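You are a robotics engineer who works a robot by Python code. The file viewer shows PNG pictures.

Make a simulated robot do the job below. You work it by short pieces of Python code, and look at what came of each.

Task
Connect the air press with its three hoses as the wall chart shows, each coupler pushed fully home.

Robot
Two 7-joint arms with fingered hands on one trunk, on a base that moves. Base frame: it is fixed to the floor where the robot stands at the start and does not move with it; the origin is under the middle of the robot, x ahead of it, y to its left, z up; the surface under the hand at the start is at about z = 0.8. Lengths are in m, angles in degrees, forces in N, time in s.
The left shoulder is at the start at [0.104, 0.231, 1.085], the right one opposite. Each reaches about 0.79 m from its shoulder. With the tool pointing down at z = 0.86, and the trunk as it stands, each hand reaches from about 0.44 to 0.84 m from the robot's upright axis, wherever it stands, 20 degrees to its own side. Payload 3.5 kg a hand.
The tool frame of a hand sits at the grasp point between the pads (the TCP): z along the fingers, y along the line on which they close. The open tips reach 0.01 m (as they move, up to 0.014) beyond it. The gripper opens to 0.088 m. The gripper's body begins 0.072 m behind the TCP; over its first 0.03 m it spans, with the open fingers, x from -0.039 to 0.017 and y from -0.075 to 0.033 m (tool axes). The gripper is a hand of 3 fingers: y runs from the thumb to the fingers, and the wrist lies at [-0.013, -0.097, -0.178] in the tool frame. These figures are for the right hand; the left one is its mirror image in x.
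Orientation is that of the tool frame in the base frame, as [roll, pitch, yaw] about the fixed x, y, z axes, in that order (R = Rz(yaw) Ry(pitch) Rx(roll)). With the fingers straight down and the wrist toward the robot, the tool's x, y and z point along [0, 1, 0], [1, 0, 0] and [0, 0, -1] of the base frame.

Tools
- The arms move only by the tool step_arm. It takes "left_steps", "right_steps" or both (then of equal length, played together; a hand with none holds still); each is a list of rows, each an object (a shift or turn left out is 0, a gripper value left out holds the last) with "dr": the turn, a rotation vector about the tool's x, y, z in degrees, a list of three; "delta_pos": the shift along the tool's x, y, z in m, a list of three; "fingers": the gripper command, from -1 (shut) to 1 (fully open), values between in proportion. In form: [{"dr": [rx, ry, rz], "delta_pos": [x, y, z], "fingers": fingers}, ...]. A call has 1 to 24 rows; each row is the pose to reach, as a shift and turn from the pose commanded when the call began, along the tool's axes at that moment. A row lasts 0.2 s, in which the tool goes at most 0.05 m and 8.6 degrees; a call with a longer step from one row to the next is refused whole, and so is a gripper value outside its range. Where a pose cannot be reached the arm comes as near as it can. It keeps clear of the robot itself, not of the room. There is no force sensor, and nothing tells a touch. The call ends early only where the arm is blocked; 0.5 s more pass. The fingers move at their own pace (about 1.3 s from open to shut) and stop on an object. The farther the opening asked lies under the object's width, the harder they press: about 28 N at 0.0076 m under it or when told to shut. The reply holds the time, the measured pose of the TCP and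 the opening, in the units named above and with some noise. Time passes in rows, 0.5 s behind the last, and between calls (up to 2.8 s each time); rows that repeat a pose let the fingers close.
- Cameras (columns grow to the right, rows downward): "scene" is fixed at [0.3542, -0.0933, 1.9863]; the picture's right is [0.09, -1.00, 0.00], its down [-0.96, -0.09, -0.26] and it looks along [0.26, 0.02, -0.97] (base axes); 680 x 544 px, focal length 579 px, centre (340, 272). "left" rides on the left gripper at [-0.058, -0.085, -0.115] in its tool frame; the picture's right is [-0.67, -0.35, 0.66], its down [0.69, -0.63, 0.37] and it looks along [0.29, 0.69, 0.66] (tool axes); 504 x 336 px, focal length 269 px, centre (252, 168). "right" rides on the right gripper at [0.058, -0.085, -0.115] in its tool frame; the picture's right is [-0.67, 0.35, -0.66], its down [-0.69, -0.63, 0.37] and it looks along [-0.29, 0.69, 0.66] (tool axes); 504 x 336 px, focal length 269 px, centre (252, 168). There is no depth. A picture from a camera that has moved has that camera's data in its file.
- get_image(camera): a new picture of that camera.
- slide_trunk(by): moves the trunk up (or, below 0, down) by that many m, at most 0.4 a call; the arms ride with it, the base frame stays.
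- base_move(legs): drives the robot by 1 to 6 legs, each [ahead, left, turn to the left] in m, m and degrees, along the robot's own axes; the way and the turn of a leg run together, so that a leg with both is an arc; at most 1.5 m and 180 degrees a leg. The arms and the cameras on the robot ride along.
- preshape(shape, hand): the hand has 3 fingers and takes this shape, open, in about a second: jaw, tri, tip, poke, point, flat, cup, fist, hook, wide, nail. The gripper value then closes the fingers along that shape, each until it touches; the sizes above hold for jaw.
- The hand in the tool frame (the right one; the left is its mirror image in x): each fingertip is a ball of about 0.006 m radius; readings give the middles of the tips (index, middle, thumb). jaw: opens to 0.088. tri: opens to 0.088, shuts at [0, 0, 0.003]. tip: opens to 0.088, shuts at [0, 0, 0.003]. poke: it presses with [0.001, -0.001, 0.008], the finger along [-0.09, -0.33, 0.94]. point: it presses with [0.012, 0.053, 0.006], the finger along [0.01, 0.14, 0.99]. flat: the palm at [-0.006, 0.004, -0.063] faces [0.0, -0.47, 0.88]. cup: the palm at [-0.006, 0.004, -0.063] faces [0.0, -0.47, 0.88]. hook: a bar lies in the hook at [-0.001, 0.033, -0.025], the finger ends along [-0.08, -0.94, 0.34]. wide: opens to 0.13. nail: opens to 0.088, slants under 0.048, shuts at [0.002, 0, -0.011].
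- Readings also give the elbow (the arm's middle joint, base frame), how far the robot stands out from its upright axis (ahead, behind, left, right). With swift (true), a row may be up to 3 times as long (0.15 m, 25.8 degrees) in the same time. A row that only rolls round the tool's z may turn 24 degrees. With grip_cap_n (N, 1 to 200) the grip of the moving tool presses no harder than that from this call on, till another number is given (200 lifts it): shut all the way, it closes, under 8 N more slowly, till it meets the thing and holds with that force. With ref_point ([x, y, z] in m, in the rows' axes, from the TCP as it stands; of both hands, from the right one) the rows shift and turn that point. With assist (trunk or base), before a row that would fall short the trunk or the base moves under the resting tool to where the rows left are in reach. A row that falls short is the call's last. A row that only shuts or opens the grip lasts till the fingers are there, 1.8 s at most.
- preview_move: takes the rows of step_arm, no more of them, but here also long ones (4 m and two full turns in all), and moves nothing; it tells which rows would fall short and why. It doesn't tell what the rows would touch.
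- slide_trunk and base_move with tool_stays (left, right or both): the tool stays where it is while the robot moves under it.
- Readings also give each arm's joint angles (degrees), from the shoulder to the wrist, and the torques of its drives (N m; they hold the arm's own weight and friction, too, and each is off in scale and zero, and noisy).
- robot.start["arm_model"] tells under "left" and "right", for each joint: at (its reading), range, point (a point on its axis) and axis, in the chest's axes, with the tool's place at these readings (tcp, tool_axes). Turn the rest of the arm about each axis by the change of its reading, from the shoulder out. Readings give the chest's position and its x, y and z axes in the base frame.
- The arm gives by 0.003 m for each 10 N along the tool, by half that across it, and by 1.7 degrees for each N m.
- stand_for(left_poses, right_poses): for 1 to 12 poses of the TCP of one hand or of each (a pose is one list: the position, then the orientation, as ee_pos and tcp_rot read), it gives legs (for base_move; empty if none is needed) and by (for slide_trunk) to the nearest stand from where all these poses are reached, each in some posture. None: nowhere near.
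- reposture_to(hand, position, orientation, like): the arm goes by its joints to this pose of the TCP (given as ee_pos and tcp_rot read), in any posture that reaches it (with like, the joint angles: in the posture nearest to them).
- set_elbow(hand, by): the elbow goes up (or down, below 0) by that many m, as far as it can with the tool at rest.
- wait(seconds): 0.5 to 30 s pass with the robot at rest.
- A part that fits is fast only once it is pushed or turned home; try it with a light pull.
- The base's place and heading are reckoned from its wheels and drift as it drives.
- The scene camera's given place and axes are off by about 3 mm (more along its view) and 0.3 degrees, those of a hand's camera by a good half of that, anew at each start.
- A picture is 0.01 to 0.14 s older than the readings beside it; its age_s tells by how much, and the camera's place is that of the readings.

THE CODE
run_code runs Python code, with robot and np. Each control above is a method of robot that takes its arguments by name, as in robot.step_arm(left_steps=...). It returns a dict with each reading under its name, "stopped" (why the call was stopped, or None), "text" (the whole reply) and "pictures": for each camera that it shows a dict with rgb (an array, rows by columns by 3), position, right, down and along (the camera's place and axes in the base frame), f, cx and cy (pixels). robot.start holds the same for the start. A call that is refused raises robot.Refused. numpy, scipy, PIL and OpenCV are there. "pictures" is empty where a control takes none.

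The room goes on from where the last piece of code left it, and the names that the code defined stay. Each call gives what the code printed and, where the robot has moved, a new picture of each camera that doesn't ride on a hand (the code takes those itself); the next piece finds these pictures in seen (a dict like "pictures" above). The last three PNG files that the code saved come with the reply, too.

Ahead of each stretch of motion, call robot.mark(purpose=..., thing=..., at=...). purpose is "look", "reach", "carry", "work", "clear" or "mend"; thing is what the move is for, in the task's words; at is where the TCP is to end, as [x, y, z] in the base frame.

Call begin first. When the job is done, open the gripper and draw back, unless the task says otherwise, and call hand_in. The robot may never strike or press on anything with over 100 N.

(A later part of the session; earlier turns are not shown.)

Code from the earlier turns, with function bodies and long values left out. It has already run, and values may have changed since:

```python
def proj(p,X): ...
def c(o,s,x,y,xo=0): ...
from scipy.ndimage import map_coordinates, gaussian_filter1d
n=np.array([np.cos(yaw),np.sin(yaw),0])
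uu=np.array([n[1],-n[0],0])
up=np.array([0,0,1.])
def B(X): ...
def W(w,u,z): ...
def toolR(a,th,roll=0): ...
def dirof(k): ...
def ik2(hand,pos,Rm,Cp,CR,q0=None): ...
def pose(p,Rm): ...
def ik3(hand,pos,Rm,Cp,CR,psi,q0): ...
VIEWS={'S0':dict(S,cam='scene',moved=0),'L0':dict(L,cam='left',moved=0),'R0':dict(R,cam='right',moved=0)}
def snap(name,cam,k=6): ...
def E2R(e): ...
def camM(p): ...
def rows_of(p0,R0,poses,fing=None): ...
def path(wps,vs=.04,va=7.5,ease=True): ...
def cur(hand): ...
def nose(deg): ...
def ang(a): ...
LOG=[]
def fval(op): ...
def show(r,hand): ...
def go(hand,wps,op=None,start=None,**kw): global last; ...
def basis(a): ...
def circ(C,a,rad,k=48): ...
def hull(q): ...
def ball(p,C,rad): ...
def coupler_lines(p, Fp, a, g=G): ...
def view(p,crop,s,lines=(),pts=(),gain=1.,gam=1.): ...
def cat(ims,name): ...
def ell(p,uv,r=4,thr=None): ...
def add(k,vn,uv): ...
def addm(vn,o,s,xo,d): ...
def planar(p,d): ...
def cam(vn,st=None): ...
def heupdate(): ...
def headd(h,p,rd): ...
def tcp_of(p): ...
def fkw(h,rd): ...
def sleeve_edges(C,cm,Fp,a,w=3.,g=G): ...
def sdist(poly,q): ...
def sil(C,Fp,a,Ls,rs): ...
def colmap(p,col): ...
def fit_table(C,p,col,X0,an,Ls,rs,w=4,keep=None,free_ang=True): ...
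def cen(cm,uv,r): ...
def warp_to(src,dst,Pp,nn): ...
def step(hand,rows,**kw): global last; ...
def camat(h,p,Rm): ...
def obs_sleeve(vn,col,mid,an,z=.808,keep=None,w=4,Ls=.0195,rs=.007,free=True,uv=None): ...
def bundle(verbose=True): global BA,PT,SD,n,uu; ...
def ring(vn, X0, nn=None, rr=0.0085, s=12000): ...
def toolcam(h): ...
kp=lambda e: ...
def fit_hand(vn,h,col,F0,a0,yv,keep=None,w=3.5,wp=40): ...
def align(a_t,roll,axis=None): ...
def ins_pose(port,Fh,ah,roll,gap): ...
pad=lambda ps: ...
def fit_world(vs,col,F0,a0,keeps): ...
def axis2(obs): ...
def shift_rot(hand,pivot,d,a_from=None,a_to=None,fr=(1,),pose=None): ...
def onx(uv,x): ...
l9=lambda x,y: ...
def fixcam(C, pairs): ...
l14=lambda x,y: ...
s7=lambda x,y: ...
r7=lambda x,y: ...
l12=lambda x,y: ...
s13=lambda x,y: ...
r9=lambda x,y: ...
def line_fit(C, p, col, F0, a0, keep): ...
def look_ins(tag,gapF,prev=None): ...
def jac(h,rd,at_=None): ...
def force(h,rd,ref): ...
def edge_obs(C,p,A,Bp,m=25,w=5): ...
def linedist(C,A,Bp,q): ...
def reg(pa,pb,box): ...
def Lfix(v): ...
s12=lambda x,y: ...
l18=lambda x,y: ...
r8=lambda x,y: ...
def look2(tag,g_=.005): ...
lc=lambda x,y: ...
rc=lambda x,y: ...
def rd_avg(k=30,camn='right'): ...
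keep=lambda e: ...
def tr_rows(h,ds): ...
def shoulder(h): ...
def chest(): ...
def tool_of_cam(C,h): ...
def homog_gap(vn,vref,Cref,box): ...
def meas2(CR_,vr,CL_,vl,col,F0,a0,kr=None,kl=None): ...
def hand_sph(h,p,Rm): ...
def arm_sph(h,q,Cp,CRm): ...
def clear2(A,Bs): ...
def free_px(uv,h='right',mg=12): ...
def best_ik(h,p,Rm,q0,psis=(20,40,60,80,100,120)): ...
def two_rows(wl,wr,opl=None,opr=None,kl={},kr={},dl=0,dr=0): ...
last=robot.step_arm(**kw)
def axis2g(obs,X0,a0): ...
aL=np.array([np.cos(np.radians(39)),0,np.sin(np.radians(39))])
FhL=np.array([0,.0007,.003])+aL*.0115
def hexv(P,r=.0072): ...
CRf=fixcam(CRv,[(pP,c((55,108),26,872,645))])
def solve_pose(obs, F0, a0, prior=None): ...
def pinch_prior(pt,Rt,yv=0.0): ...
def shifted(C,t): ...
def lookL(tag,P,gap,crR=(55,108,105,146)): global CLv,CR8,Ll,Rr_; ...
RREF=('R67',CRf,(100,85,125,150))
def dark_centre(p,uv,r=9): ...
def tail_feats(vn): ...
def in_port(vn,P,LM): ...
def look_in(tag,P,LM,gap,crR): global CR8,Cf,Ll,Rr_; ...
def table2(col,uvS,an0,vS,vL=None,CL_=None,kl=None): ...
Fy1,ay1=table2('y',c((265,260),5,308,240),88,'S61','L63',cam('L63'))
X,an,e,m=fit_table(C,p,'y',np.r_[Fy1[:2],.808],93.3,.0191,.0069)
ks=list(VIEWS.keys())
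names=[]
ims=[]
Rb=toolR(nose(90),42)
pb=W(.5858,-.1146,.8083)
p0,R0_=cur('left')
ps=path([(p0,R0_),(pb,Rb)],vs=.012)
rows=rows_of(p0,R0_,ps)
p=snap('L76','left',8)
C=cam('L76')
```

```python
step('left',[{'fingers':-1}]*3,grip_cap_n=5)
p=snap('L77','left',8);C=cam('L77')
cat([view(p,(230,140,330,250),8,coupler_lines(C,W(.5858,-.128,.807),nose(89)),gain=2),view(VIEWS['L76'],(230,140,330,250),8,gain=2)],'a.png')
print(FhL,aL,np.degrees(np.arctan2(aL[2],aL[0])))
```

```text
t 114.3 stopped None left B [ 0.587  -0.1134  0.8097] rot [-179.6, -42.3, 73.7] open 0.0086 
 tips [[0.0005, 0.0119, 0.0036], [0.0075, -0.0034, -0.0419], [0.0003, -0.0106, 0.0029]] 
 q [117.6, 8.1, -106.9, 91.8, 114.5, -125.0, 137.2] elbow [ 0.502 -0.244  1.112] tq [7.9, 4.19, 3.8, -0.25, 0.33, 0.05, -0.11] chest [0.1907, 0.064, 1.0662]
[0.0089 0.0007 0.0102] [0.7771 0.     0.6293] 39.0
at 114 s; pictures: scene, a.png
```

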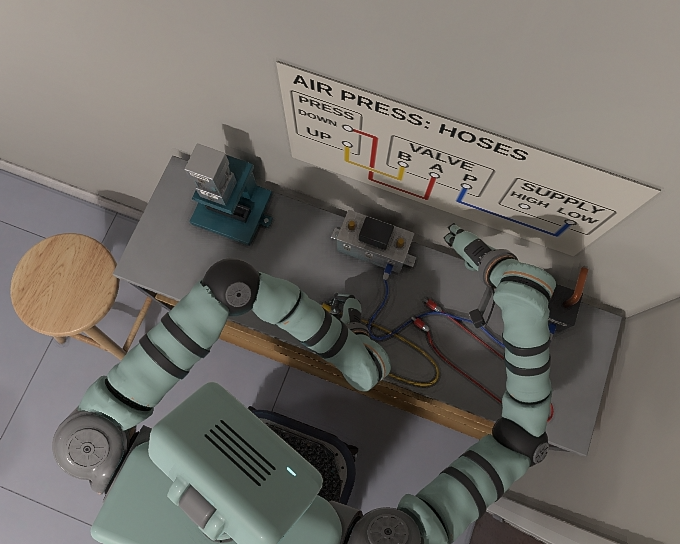

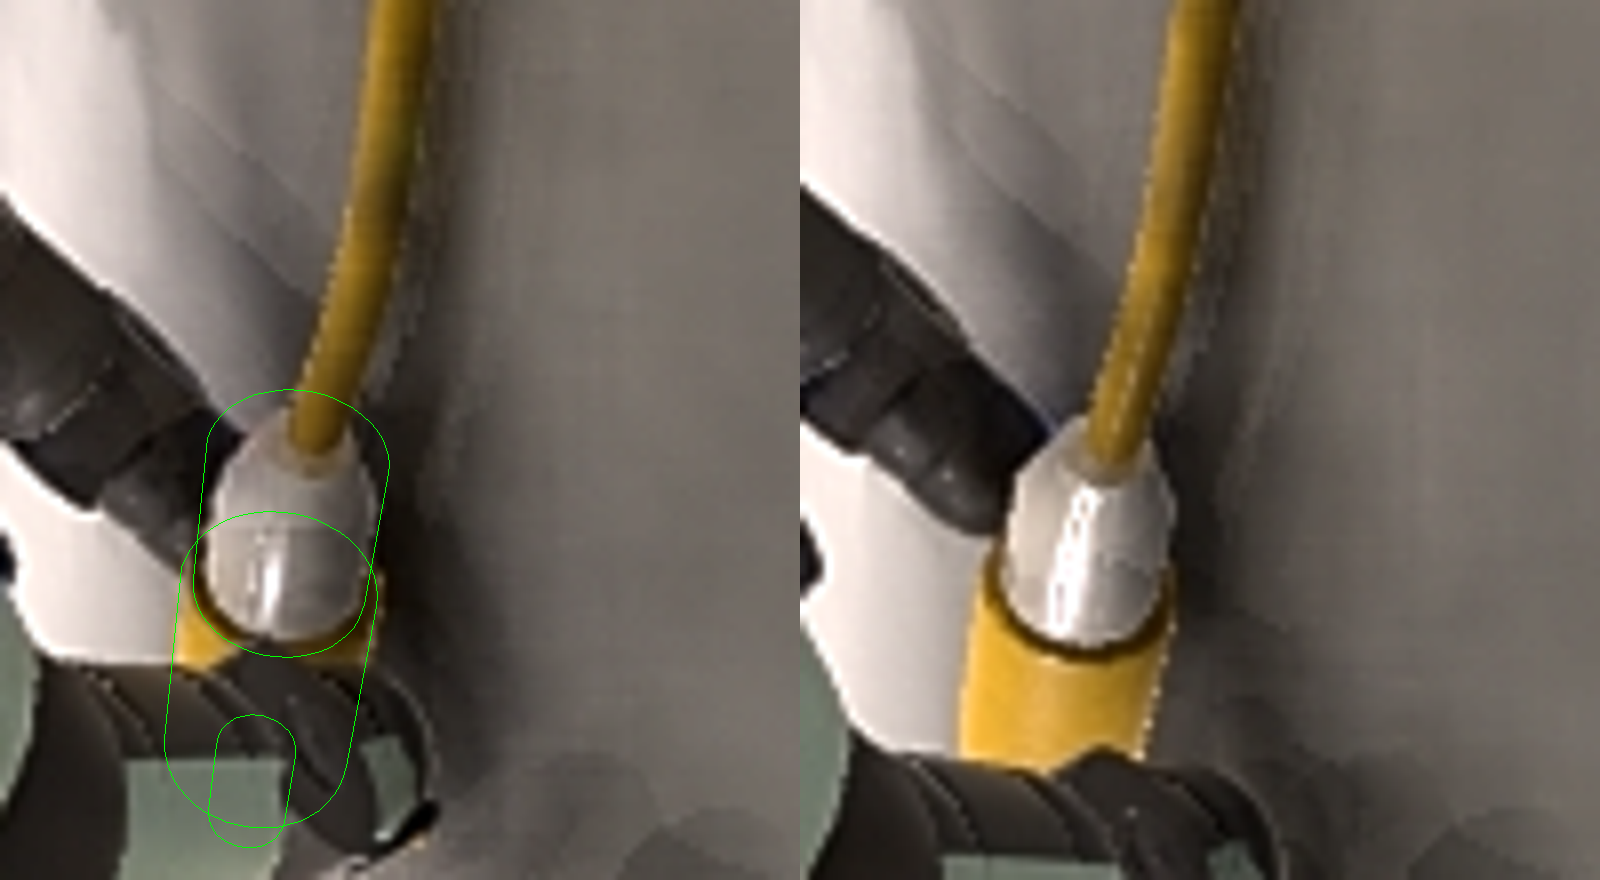

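```python
t_=np.radians(35);aL=np.array([np.cos(t_),0,np.sin(t_)]);FhL=np.array([0,.0008,.004])+aL*.0128
pB=PT['portB'].copy()
pi_,Ri=ins_pose(pB,FhL,aL,0,.010)
print(B(pi_))
p0,R0_=cur('left')
wps=[(p0+W(0.002,0,.016),toolR(nose(86),42)),(W(.615,-.119,.842),toolR(nose(48),39)),(pi_-n*.018+up*.001,toolR(nose(6),35.5)),(pi_,Ri)]
robot.mark(purpose='carry',thing='yellow hose coupler to valve B',at=[float(v) for v in pi_])
go('left',wps,vs=.012,va=7.8)
```

```text
[ 0.6783 -0.1225  0.843 ]
t 118.6 stopped None left B [ 0.675  -0.122   0.8423] rot [179.9, -35.2, -15.3] open 0.0088 
 tips [[-0.0002, 0.0113, 0.0042], [0.0068, -0.0031, -0.0435], [-0.0001, -0.0115, 0.002]] 
 q [108.5, 50.0, -103.2, 109.1, 49.3, -28.5, 24.0] elbow [ 0.498 -0.462  1.126] tq [9.63, 3.63, 5.14, -0.7, 0.09, 0.04, -0.19] chest [0.1909, 0.0646, 1.0658]
at 119 s; pictures: scene
```

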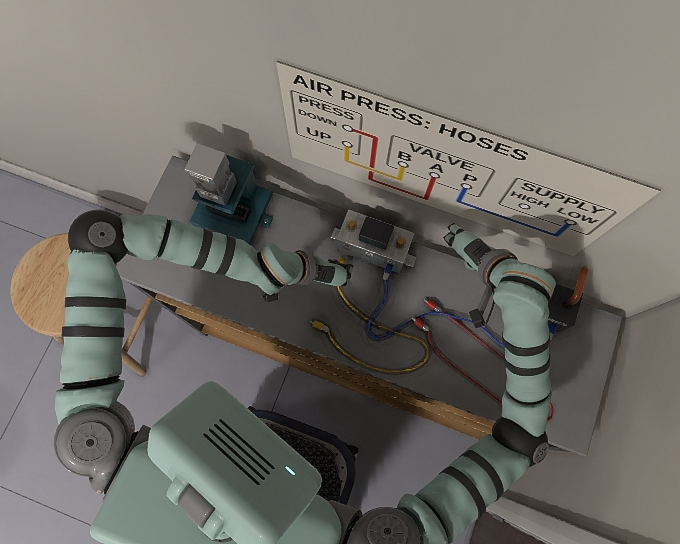

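```python
Rr_=snap('R78','right',24);Ll=snap('L78','left',10);C=cam('L78')
CR8=shifted(RREF[1],reg(VIEWS[RREF[0]],Rr_,RREF[2]))
print(proj(CR8,PT['portB']),proj(CR8,PT['portA']))
cat([view(Ll,(0,0,504,336),2,coupler_lines(C,pB-n*.022,n),pts=[proj(C,PT[k]) for k in ('portB','portA','valve TFL','valve BFL')],gain=2),view(Rr_,(50,30,140,140),8,coupler_lines(CR8,pB-n*.022,n),pts=[proj(CR8,PT[k]) for k in ('portB','portA')],gain=2.2)],'a.png')
```

```text
[105.1166  61.7941] [97.7606 95.0069]
at 119 s; pictures: a.png
```

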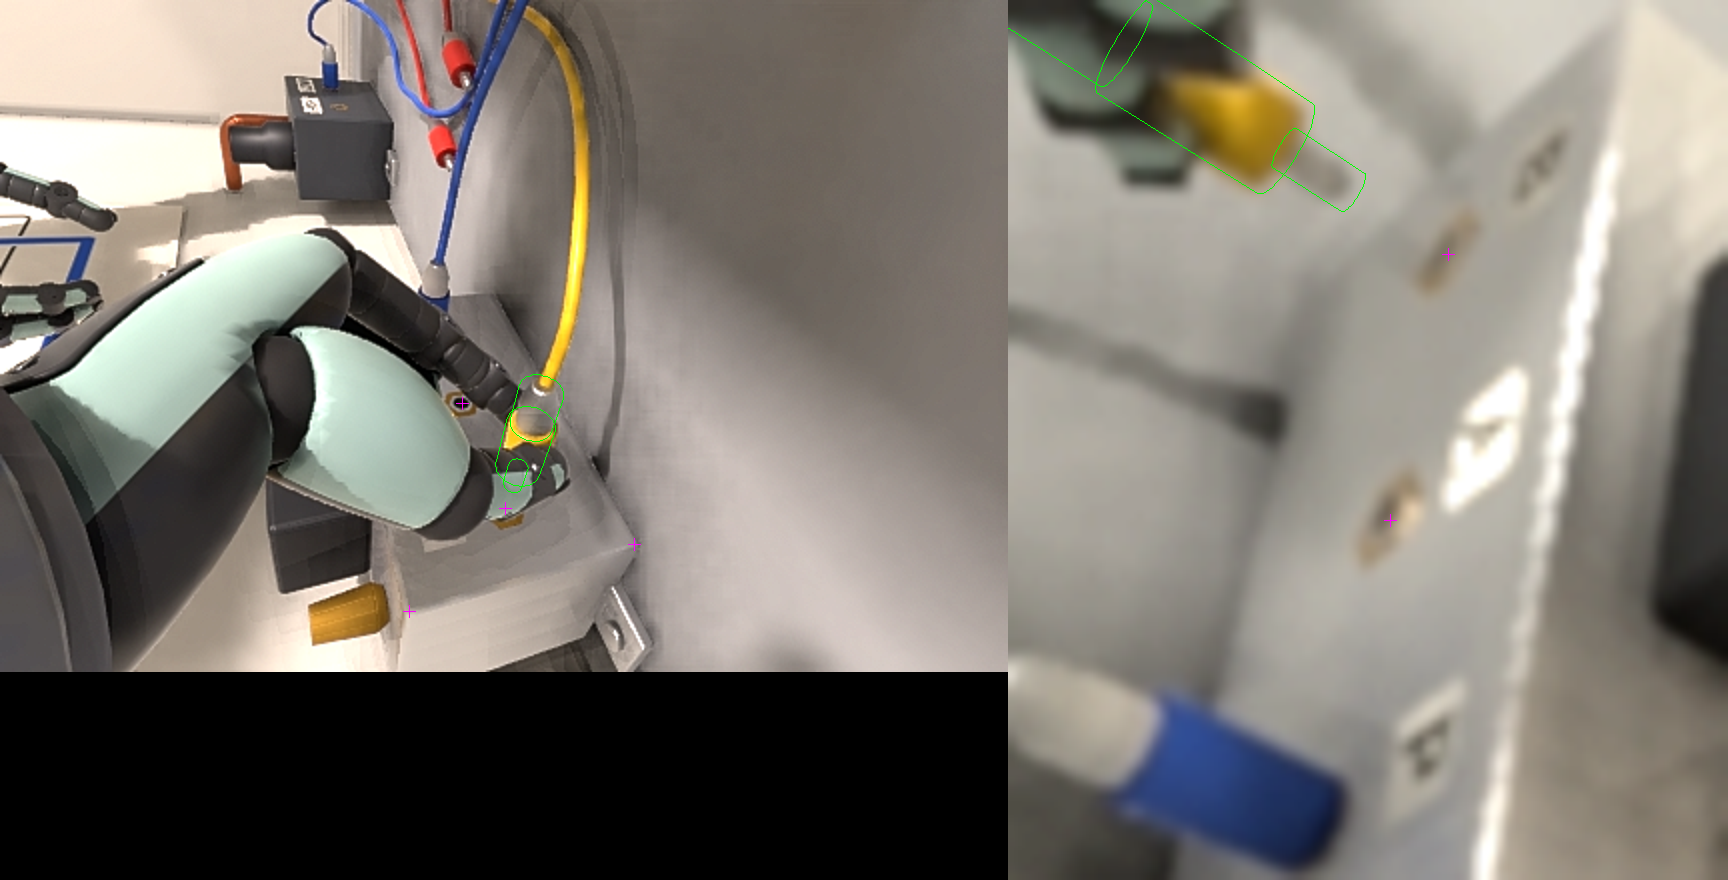

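```python
uvA=dark_centre(Ll,proj(C,PT['portA']),4.5);print(uvA,proj(C,PT['portA']))
Cf=fixcam(C,[(PT['portA'],uvA)])
print('tcp-port',B(tool_of_cam(Cf,'left')[0]-pB).round(4))
cat([view(Ll,(220,170,300,275),9,coupler_lines(Cf,pB-n*.023,n),pts=[proj(Cf,PT[k]) for k in ('portB','portA')],gain=2),view(Rr_,(62,32,118,76),20,coupler_lines(CR8,pB-n*.023,n),pts=[proj(CR8,PT[k]) for k in ('portB','portA')],gain=2.2)],'a.png')
cat([view(Ll,(245,175,295,230),16,gain=2),view(Rr_,(62,32,118,76),20,gain=2.2)],'b.png')
```

```text
[230.8392 201.3489] [231.091  201.9014]
cam fix mm [ 0.2  0.3 -0. ] [-0.02  0.01 -0.  ] res [0. 0.]
tcp-port [-0.0368 -0.0002  0.0025]
at 119 s; pictures: a.png, b.png
```

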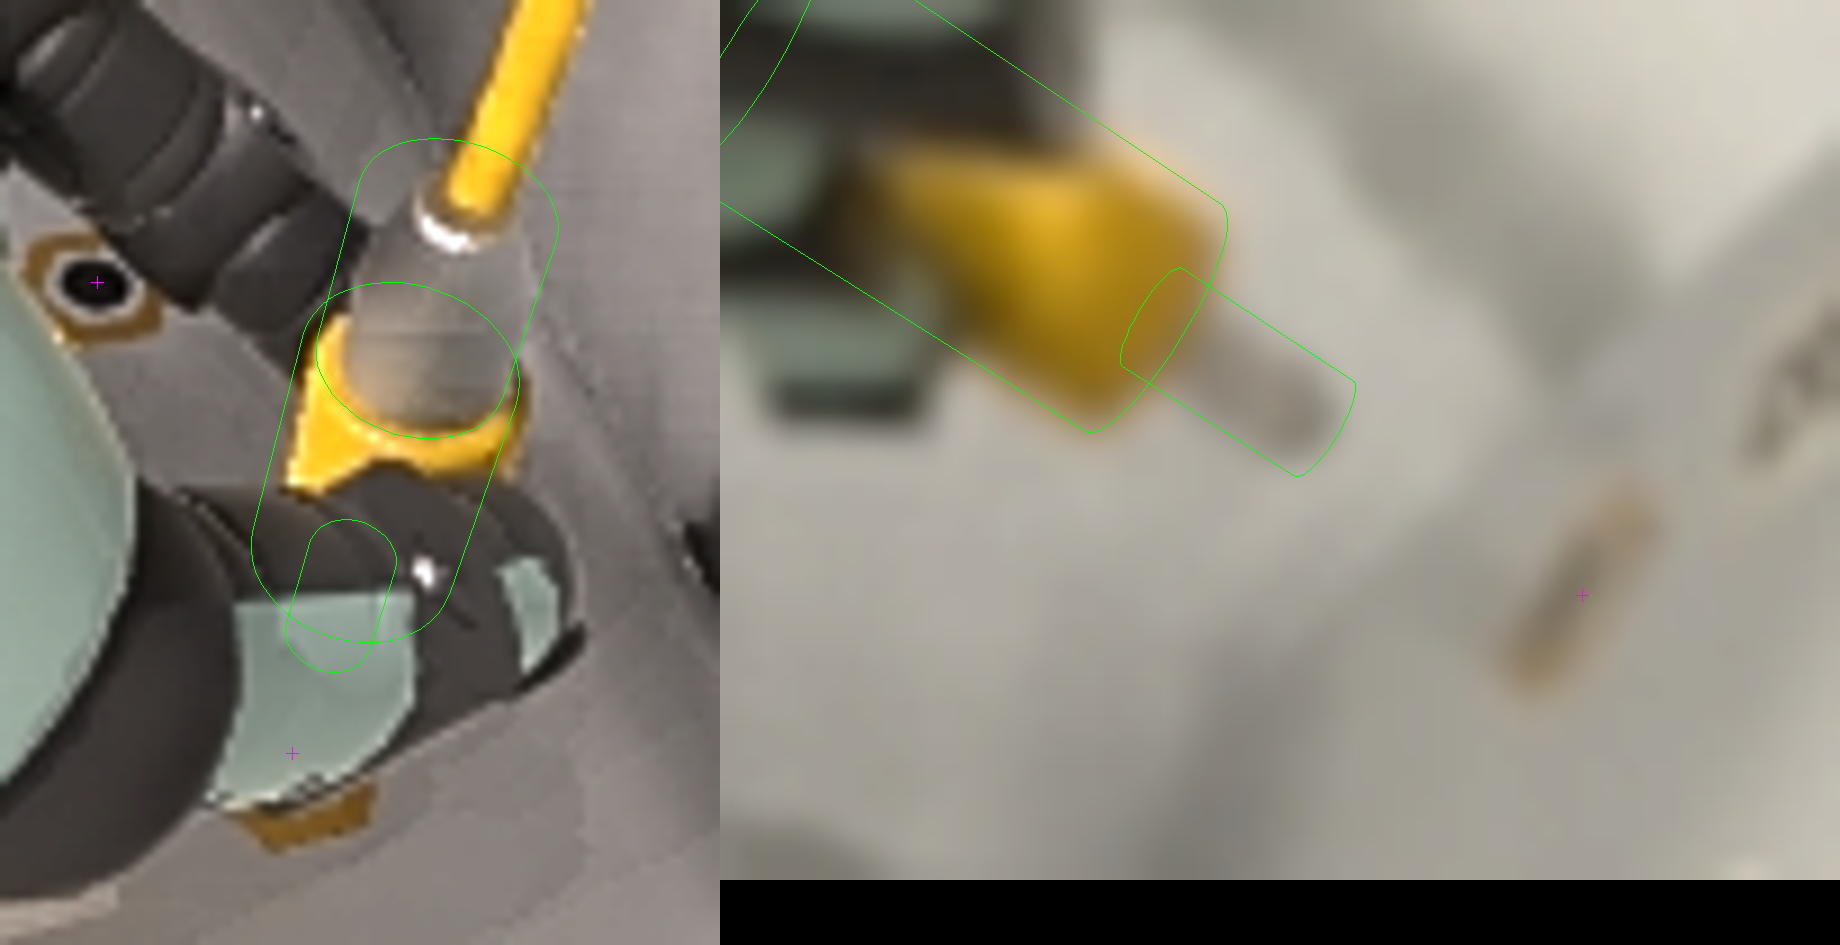

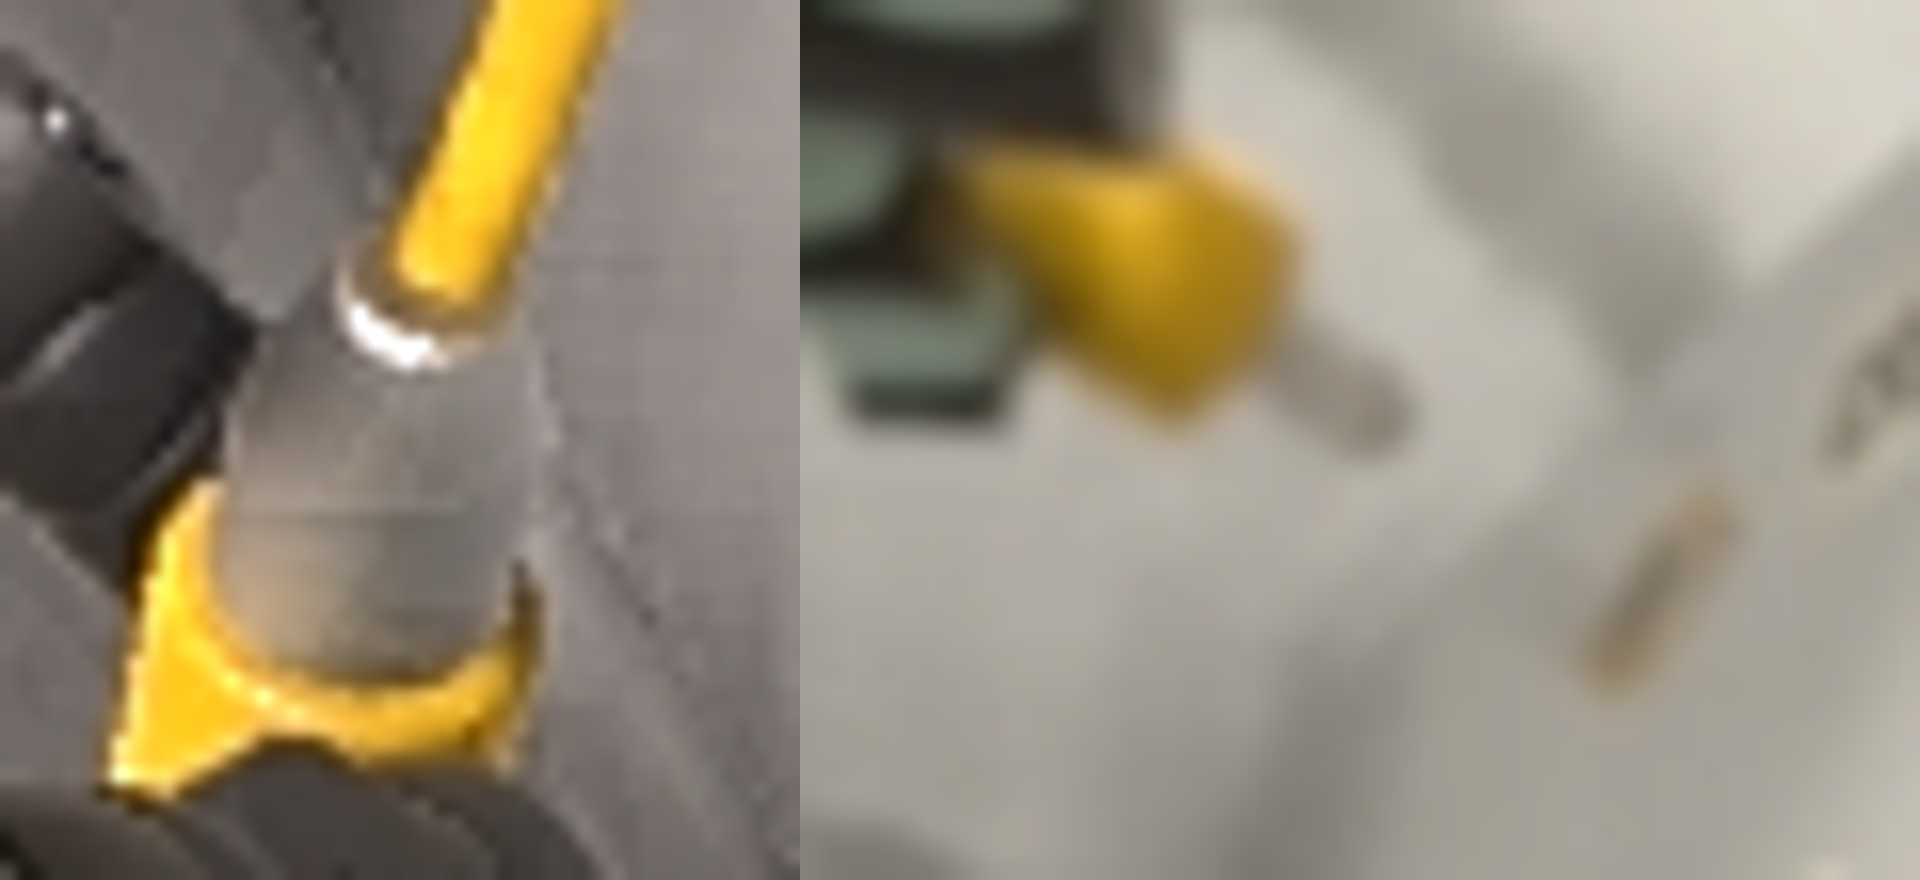

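```python
pt,Rt=tool_of_cam(Cf,'left')
obs=[(Cf,-.0326,c((245,175),16,432,283),.25,.6),(Cf,-.0191,c((245,175),16,367,565),.25,.6),(CR8,.0088,c((62,32),20,1395,432,800),.2,.6),(CR8,0,c((62,32),20,1245,332,800),.2,.3)]
F_,a_=solve_pose(obs,pB-n*.023,n,pinch_prior(pt,Rt,.0005))
def rep(F_,a_,P): print('front-port mm',(B(F_-P)*1e3).round(1),'tip',(B(F_+a_*.0088-P)*1e3).round(1),'yaw',round(ang(a_),1),'pitch',round(np.degrees(np.arcsin(a_[2])),1))
rep(F_,a_,pB);print(Rt.T@(F_-pt),Rt.T@a_)
print(force('left',last,[last]))
print([ (r['t'],r['left_joint torques']) for r in LOG[-1:]])
```

```text
res [ 0.1  0.4  1.  -0.6  1.   0.7 -1.1 -1.3 -1.5 -0.6]
front-port mm [-22.1  -1.   -1.7] tip [-13.3  -1.5  -1.8] yaw 3.6 pitch -0.6
[ 0.0096 -0.0008  0.0119] [ 0.81   -0.0595  0.5834]
[0. 0. 0.]
[(118.6, [9.63, 3.63, 5.14, -0.7, 0.09, 0.04, -0.19])]
at 119 s; pictures: none, as the robot has not moved
```

```python
def prof(C,p,Fp,a,s0,s1,fun,half=10):
    q0=proj(C,Fp+a*s0);q1=proj(C,Fp+a*s1);t=(q1-q0)/np.linalg.norm(q1-q0);e=np.array([-t[1],t[0]])
    ds=np.arange(-half,half+.01,.25);im=fun(p['rgb'].astype(float))
    P_=np.array([[q0+(q1-q0)*f+e*d for d in ds] for f in np.linspace(0,1,8)])
    v=map_coordinates(im,[P_[...,1]-.5,P_[...,0]-.5],order=3).mean(0);return ds,v,e
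def mid_edges(ds,v,sign=1):
    v=v*sign;g=np.gradient(v);i0=np.argmax(g*(ds<0));i1=np.argmin(g*(ds>0))
    def sub(i,gg):
        sl=slice(max(i-5,0),i+6);w=np.clip(gg[sl]-.4*gg[i],0,None);return (w*ds[sl]).sum()/w.sum()
    return sub(i0,g),sub(i1,-g)
Fm=pB-n*.0232
ds,v,e=prof(CR8,Rr_,Fm,n,-.004,-.001,lambda a:a[...,2]);print('sleeve (blue ch.)',np.round(mid_edges(ds,v,-1),2),e)
ds,v,e=prof(CR8,Rr_,Fm,n,.003,.007,lambda a:a.mean(2),half=5);print('nipple',np.round(mid_edges(ds,v,-1),2))
ds,v,e=prof(Cf,Ll,Fm,n,-.016,-.013,lambda a:a[...,0]-a[...,2],half=18);print('left sleeve',np.round(mid_edges(ds,v,1),2),e)
for nm,Cc in (('R',CR8),('L',Cf)):
    q=proj(Cc,Fm-n*.01);t=proj(Cc,Fm-n*.009)-q;t/=np.linalg.norm(t);e=np.array([-t[1],t[0]])
    print(nm,'px per mm across: u',round((proj(Cc,Fm-n*.01+uu*.001)-q)@e,2),'z',round((proj(Cc,Fm-n*.01+up*.001)-q)@e,2),'along: u',round((proj(Cc,Fm-n*.01+uu*.001)-q)@t,2),'z',round((proj(Cc,Fm-n*.01+up*.001)-q)@t,2),'w',round((proj(Cc,Fm-n*.009)-q)@t,2))
print('tail end',obs[0][2]-proj(Cf,Fm-n*.0326),'rear',obs[1][2]-proj(Cf,Fm-n*.0191))
```

```text
sleeve (blue ch.) [-5.48  6.34] [-0.5434  0.8394]
nipple [-2.1   2.72]
left sleeve [-13.68  10.53] [-0.9567 -0.2911]
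R px per mm across: u 0.68 z -0.72 along: u 0.19 z 0.14 w 1.25
L px per mm across: u 1.0 z 1.42 along: u -1.07 z 0.74 w 1.17
tail end [ 0.998  -0.2217] rear [2.1838 0.1522]
at 119 s; pictures: none, as the robot has not moved
```

```python
REFL=[last]
pt,Rt=cur('left');Fnow=pB+W(-.0232,-.0006,-.0011)
robot.mark(purpose='work',thing='yellow hose coupler into valve B',at=[float(v) for v in pt+n*.027])
rows=shift_rot('left',Fnow,W(.0185,.0005,.0008),nose(1.0),n,fr=((.5,.25),(1,.55),(1,.8),(1,1)))
step('left',rows,grip_cap_n=10);print('F',force('left',last,REFL))
def look2(tag,P,gap,LM,crL=(220,170,300,250),crR=(70,38,118,76),sR=20,r=4.5):
    global Rr_,Ll,Cf,CR8
    Rr_=snap('R'+tag,'right',24);Ll=snap('L'+tag,'left',10);C=cam('L'+tag)
    Cf=fixcam(C,[(X,dark_centre(Ll,proj(C,X),r)) for X in LM]) if LM else C
    CR8=shifted(RREF[1],reg(VIEWS[RREF[0]],Rr_,RREF[2]))
    print('tcp-port',B(tool_of_cam(Cf,'left')[0]-P).round(4),'raw',B(tool_of_cam(C,'left')[0]-P).round(4))
    cat([view(Ll,crL,10,coupler_lines(Cf,P-n*gap,n),pts=[proj(Cf,X) for X in LM]+[proj(Cf,P-n*(gap+.0326))],gain=2),view(Rr_,crR,sR,coupler_lines(CR8,P-n*gap,n),pts=[proj(CR8,P)],gain=2.2)],'a.png')
look2('79',pB,.0065,[])
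```

```text
t 119.9 stopped None left B [ 0.6926 -0.1226  0.8416] rot [179.9, -35.0, -16.4] open 0.0072 
 tips [[-0.0002, 0.0113, 0.0042], [0.007, -0.0028, -0.0471], [-0.0009, -0.0106, 0.0034]] 
 q [111.0, 48.4, -106.5, 104.4, 52.5, -22.6, 19.0] elbow [ 0.499 -0.453  1.137] tq [9.92, 4.28, 4.93, -2.52, -0.19, -0.39, -0.37] chest [0.1896, 0.0645, 1.066]
F [ 5.   1.1 -1.7]
tcp-port [-0.0204  0.0005  0.002 ] raw [-0.0204  0.0005  0.002 ]
at 120 s; pictures: scene, a.png
```

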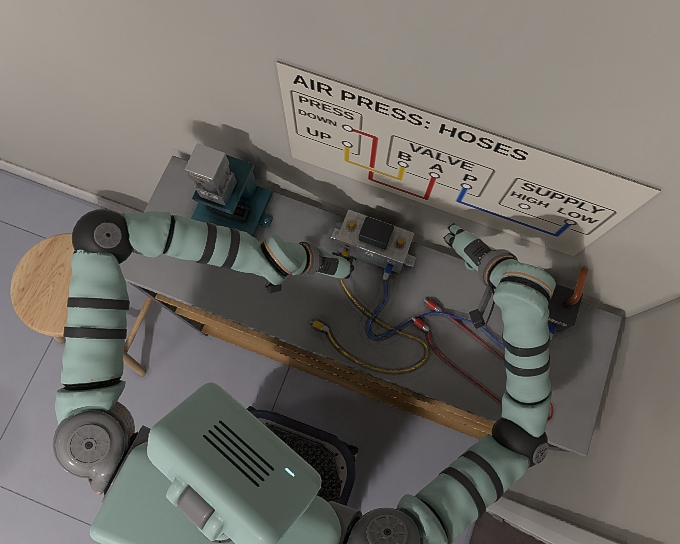

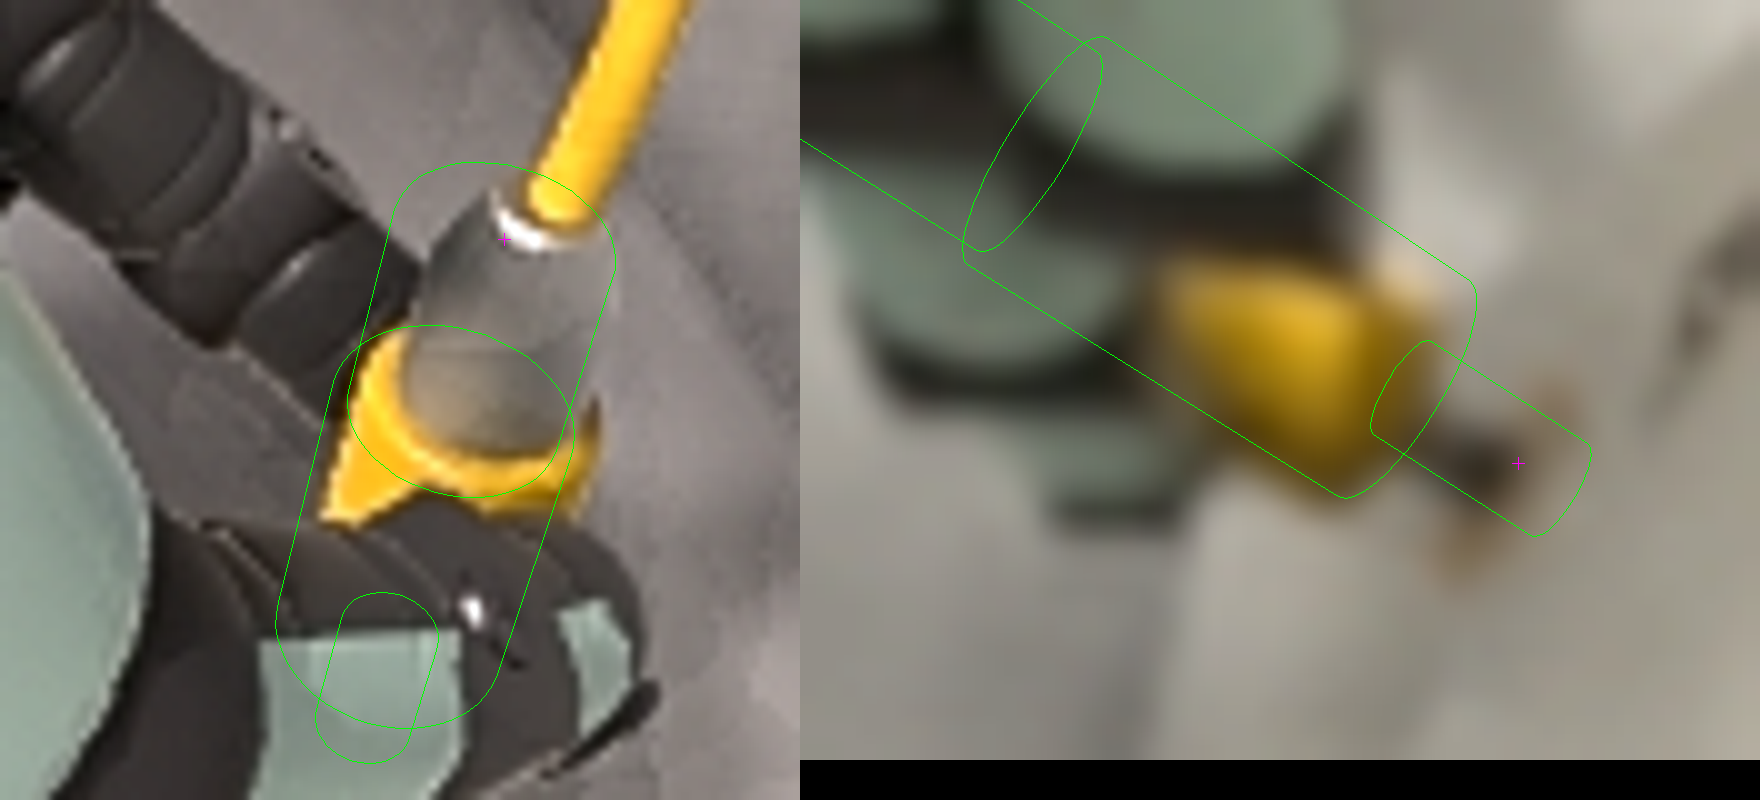

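```python
C=cam('L79')
cat([view(Ll,(190,170,340,320),6,pts=[proj(C,PT[k]) for k in ('portB','portA','valve TFL','valve BFL')],gain=2),view(VIEWS['L78'],(190,170,340,320),6,pts=[proj(cam('L78'),PT[k]) for k in ('portB','portA','valve TFL','valve BFL')],gain=2)],'a.png')
Fm=pB-n*.008
ds,v,e=prof(CR8,Rr_,Fm,n,-.004,-.001,lambda a:a[...,2]);print('sleeve (blue ch.)',np.round(mid_edges(ds,v,-1),2),e)
ds,v,e=prof(CR8,Rr_,Fm,n,.002,.005,lambda a:a.mean(2),half=5);print('nipple',np.round(mid_edges(ds,v,-1),2))
ds,v,e=prof(Cf,Ll,Fm,n,-.016,-.013,lambda a:a[...,0]-a[...,2],half=18);print('left sleeve',np.round(mid_edges(ds,v,1),2),e)
cat([view(Ll,(245,175,295,230),16,gain=2),view(Rr_,(80,40,118,76),24,gain=2.4)],'b.png')
```

```text
sleeve (blue ch.) [-4.    7.56] [-0.5434  0.8394]
nipple [-0.34  3.54]
left sleeve [-14.48   9.75] [-0.9596 -0.2812]
at 120 s; pictures: a.png, b.png
```

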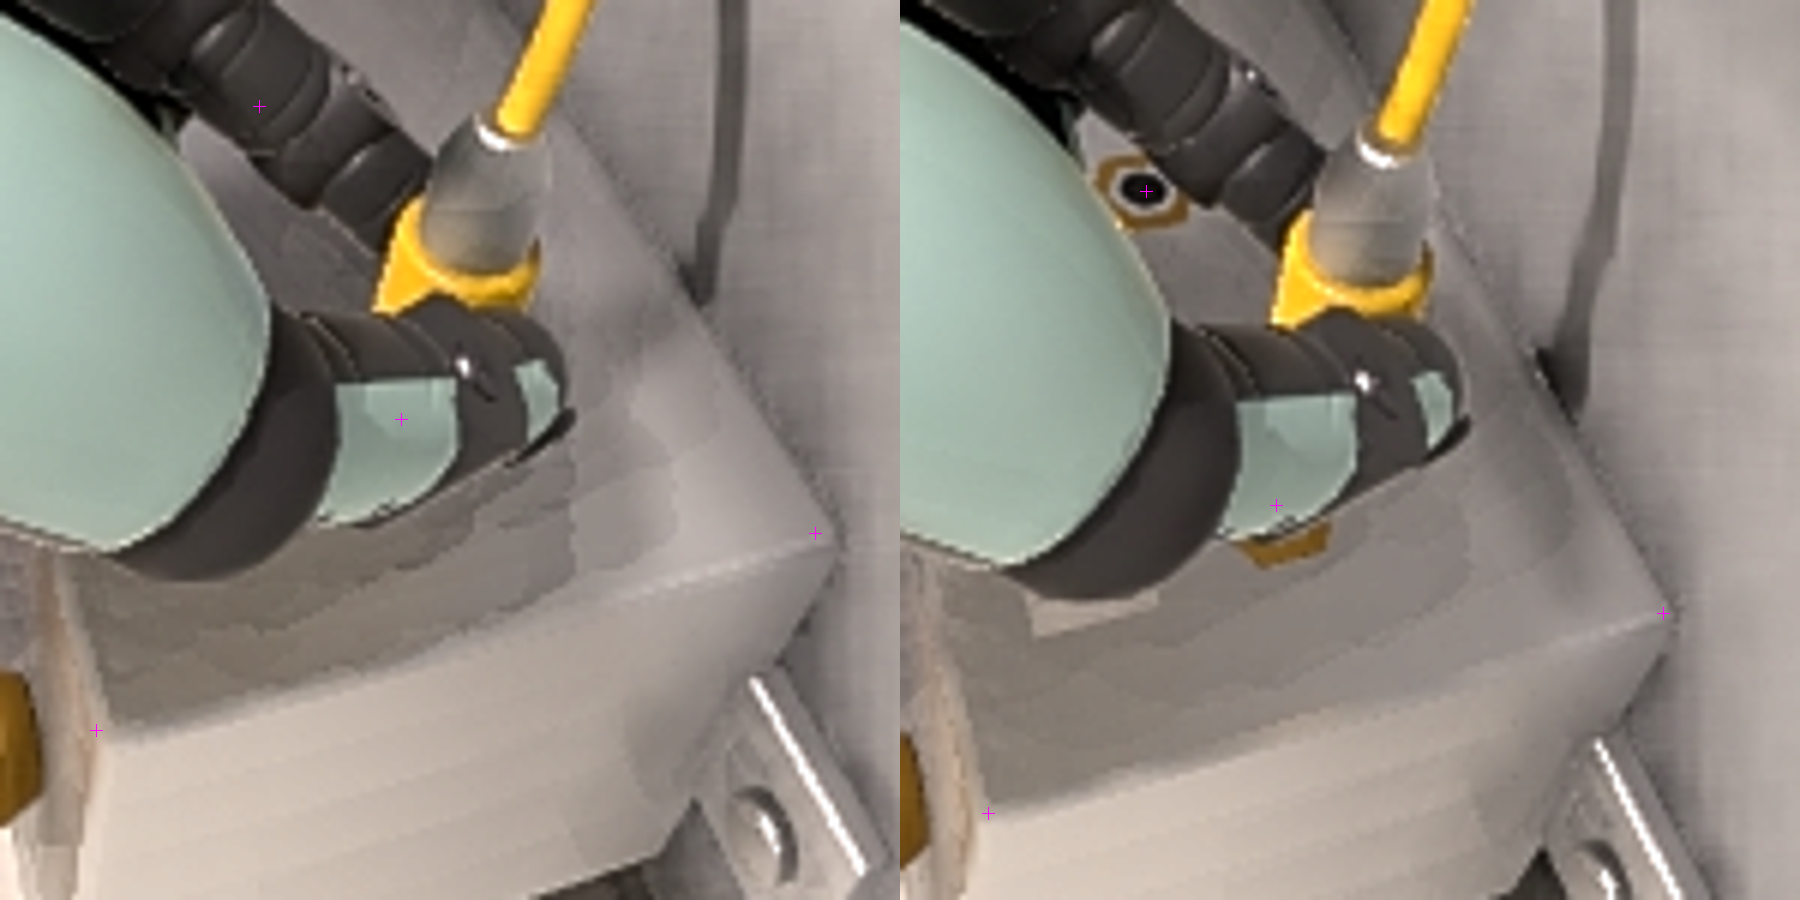

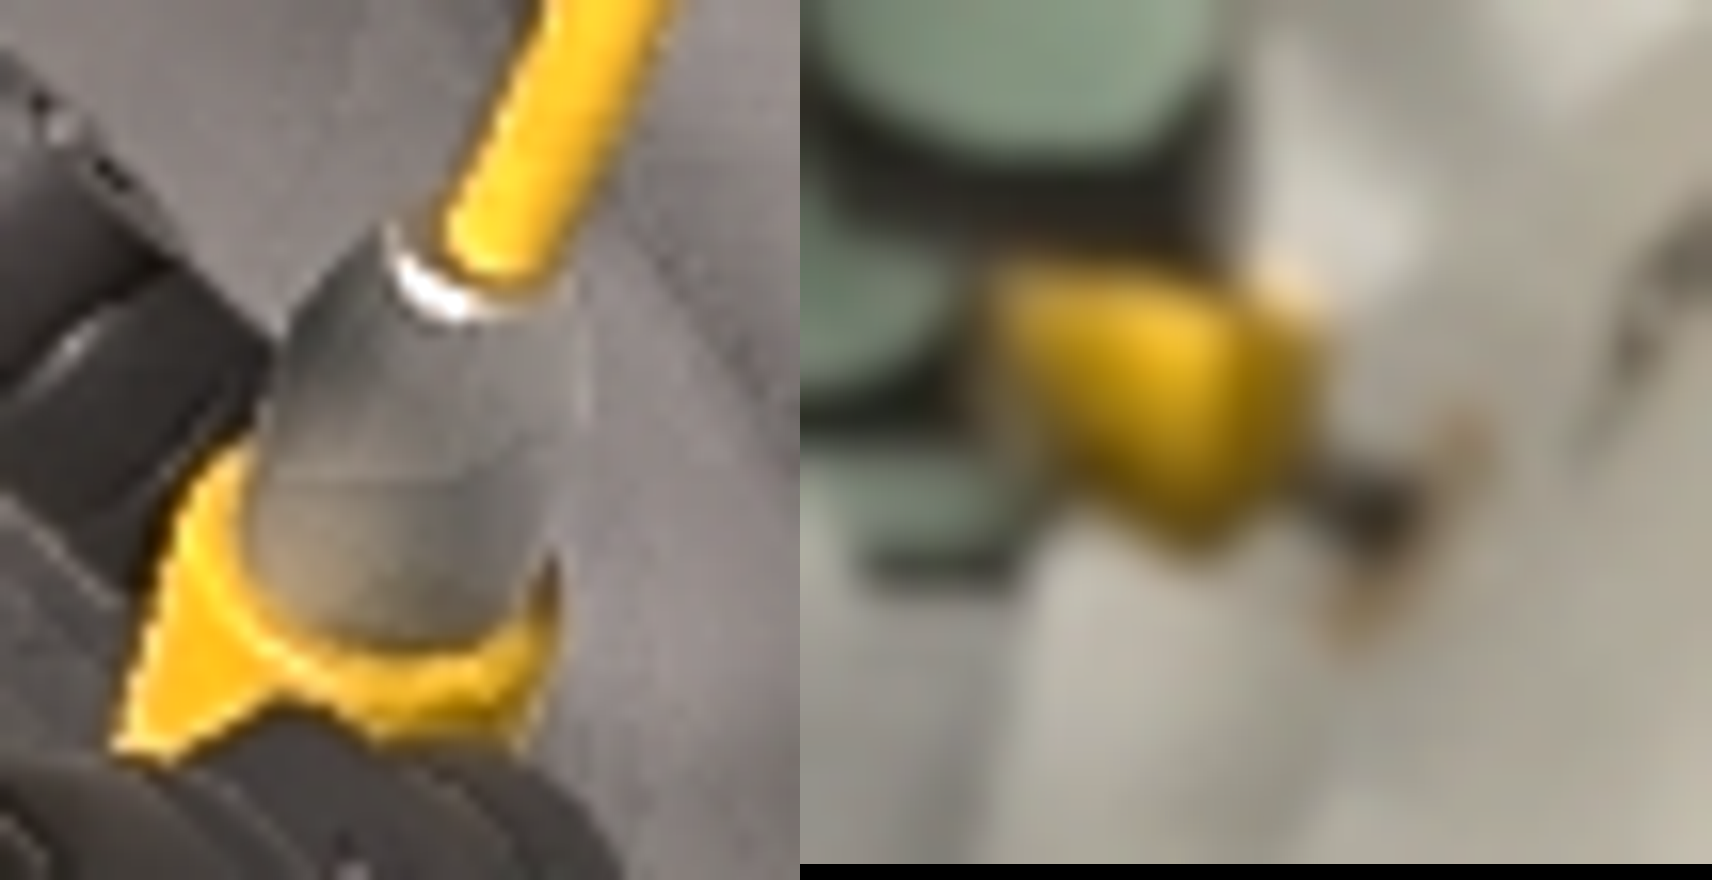

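```python
for box in [(40,100,100,145),(135,110,175,150),(125,40,195,130),(200,20,400,100),(60,140,120,200)]:
    print(box,reg(VIEWS['R78'],Rr_,box).round(2))
print('used', reg(VIEWS['R67'],Rr_,RREF[2]).round(2), reg(VIEWS['R67'],VIEWS['R78'],RREF[2]).round(2))
def hexc(p,uv,r=8):
    a=p['rgb'].astype(float);g=a[...,0]-a[...,2];yy,xx=np.mgrid[0:g.shape[0],0:g.shape[1]];m=(xx+.5-uv[0])**2+(yy+.5-uv[1])**2<r*r
    w=np.clip(g-np.percentile(g[m],55),0,None)*m;return np.array([(w*(xx+.5)).sum(),(w*(yy+.5)).sum()])/w.sum()
for k in ('R75','R78','R79'): print(k,hexc(VIEWS[k],(97.7,95),9).round(2),hexc(VIEWS[k],(105.1,61.8),7.5).round(2))
```

```text
(40, 100, 100, 145) [0.32 0.3 ]
(135, 110, 175, 150) [0.25 0.26]
(125, 40, 195, 130) [0.22 0.42]
(200, 20, 400, 100) [-0.29  0.64]
(60, 140, 120, 200) [0.35 0.11]
used [1.49 0.33] [0.66 0.95]
R75 [98.57 94.16] [106.25  61.42]
R78 [98.57 94.63] [105.03  61.91]
R79 [99.04 94.65] [101.52  59.78]
at 120 s; pictures: none, as the robot has not moved
```

```python
RREF=('R78',shifted(CRf,reg(VIEWS['R67'],VIEWS['R78'],(100,85,125,150))),(40,100,100,145))
step('left',tr_rows('left',[(.003,0,.0005),(.006,-.0002,.0005),(.009,-.0005,.0003)]),grip_cap_n=12);print('F',force('left',last,REFL))
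look2('80',pB,.004,[])
```

```text
t 121.0 stopped None left B [ 0.6995 -0.1229  0.845 ] rot [179.9, -34.8, -16.4] open 0.0074 
 tips [[-0.0006, 0.0098, 0.0028], [0.0061, -0.0017, -0.0494], [-0.0031, -0.0106, 0.0032]] 
 q [112.4, 47.4, -108.4, 102.1, 54.3, -19.8, 16.9] elbow [ 0.5   -0.447  1.141] tq [10.83, 6.59, 4.64, -4.17, -0.48, -1.16, -0.49] chest [0.1884, 0.0657, 1.0663]
F [ 7.6 -2.5  0.3]
tcp-port [-0.0126  0.0008  0.0038] raw [-0.0126  0.0008  0.0038]
at 121 s; pictures: scene, a.png
```

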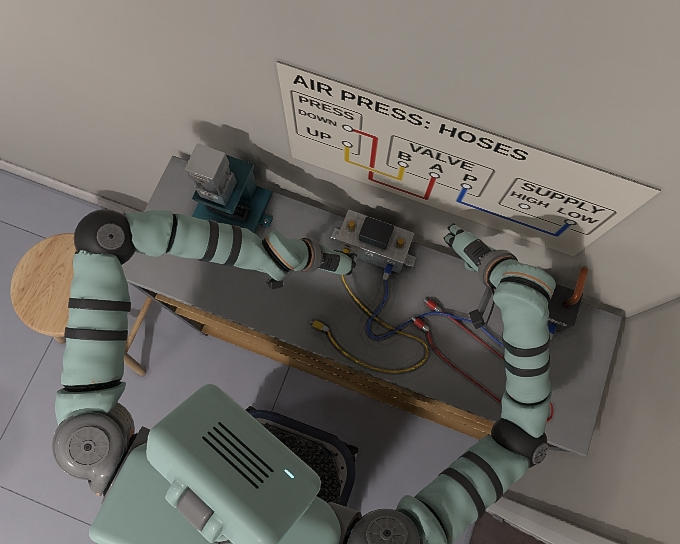

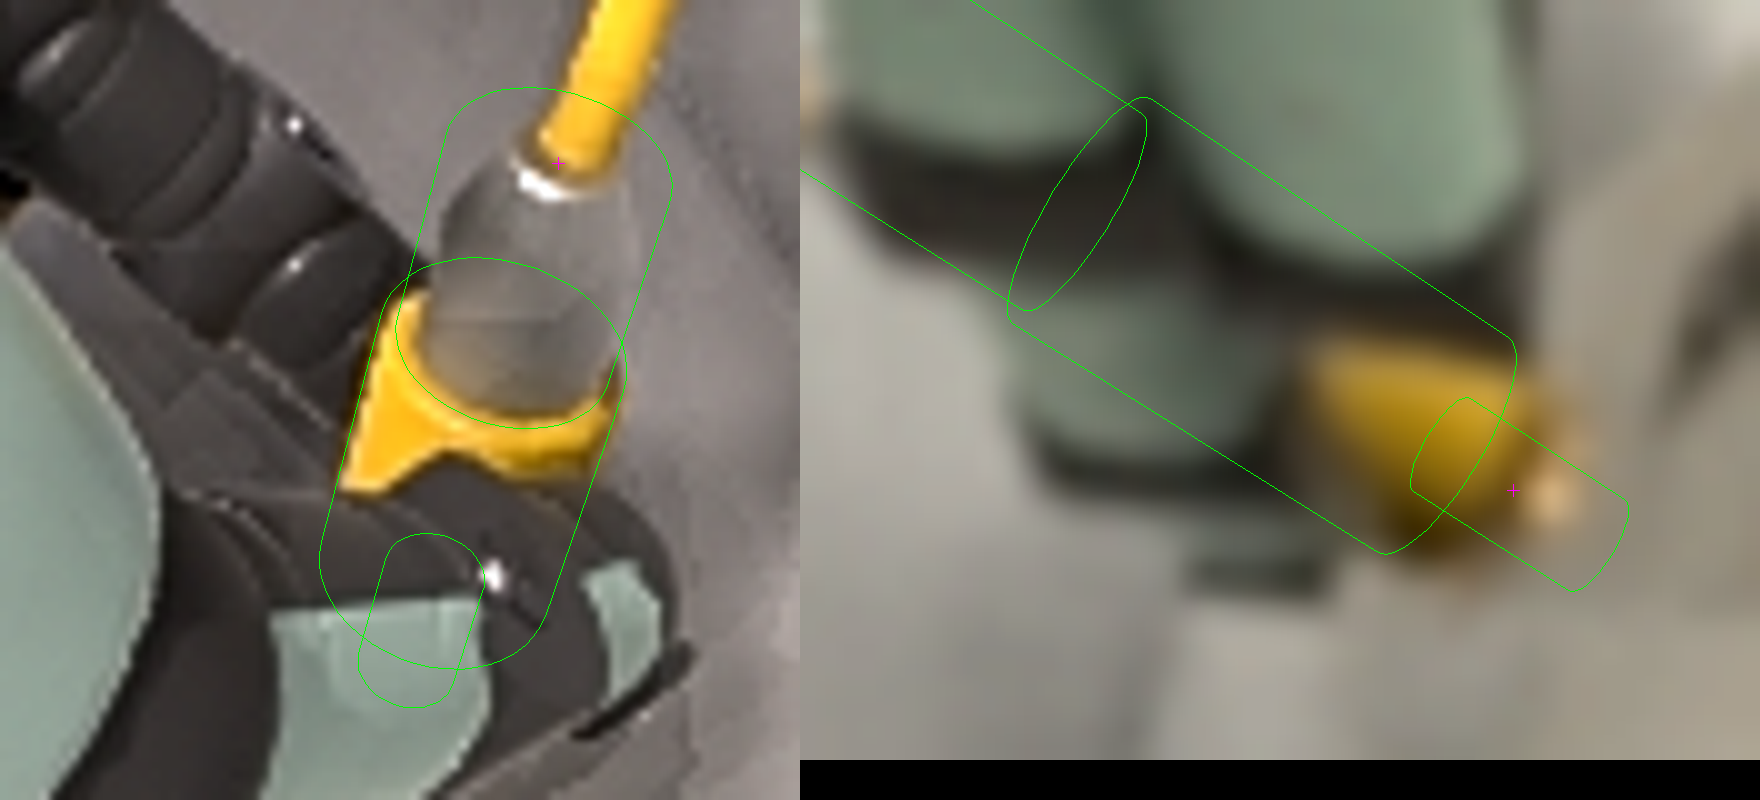

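```python
step('left',tr_rows('left',[(.003,-.0002,-.0004),(.006,-.0004,-.0008),(.009,-.0006,-.0012),(.011,-.0007,-.0015)]),grip_cap_n=20);print('F',force('left',last,REFL))
look2('81',pB,.000,[])
```

```text
t 122.3 stopped None left B [ 0.7053 -0.1224  0.8434] rot [179.9, -34.7, -16.7] open 0.0061 
 tips [[-0.0025, 0.01, 0.0045], [0.0061, -0.0017, -0.0494], [-0.0054, -0.0102, 0.003]] 
 q [113.8, 46.3, -110.8, 99.8, 56.2, -16.6, 14.7] elbow [ 0.5   -0.437  1.146] tq [11.62, 7.24, 4.43, -6.9, -0.91, -1.66, -0.84] chest [0.1864, 0.0662, 1.0673]
F [16.6  0.5 -2.5]
tcp-port [-0.0068 -0.0005  0.005 ] raw [-0.0068 -0.0005  0.005 ]
at 122 s; pictures: scene, a.png
```

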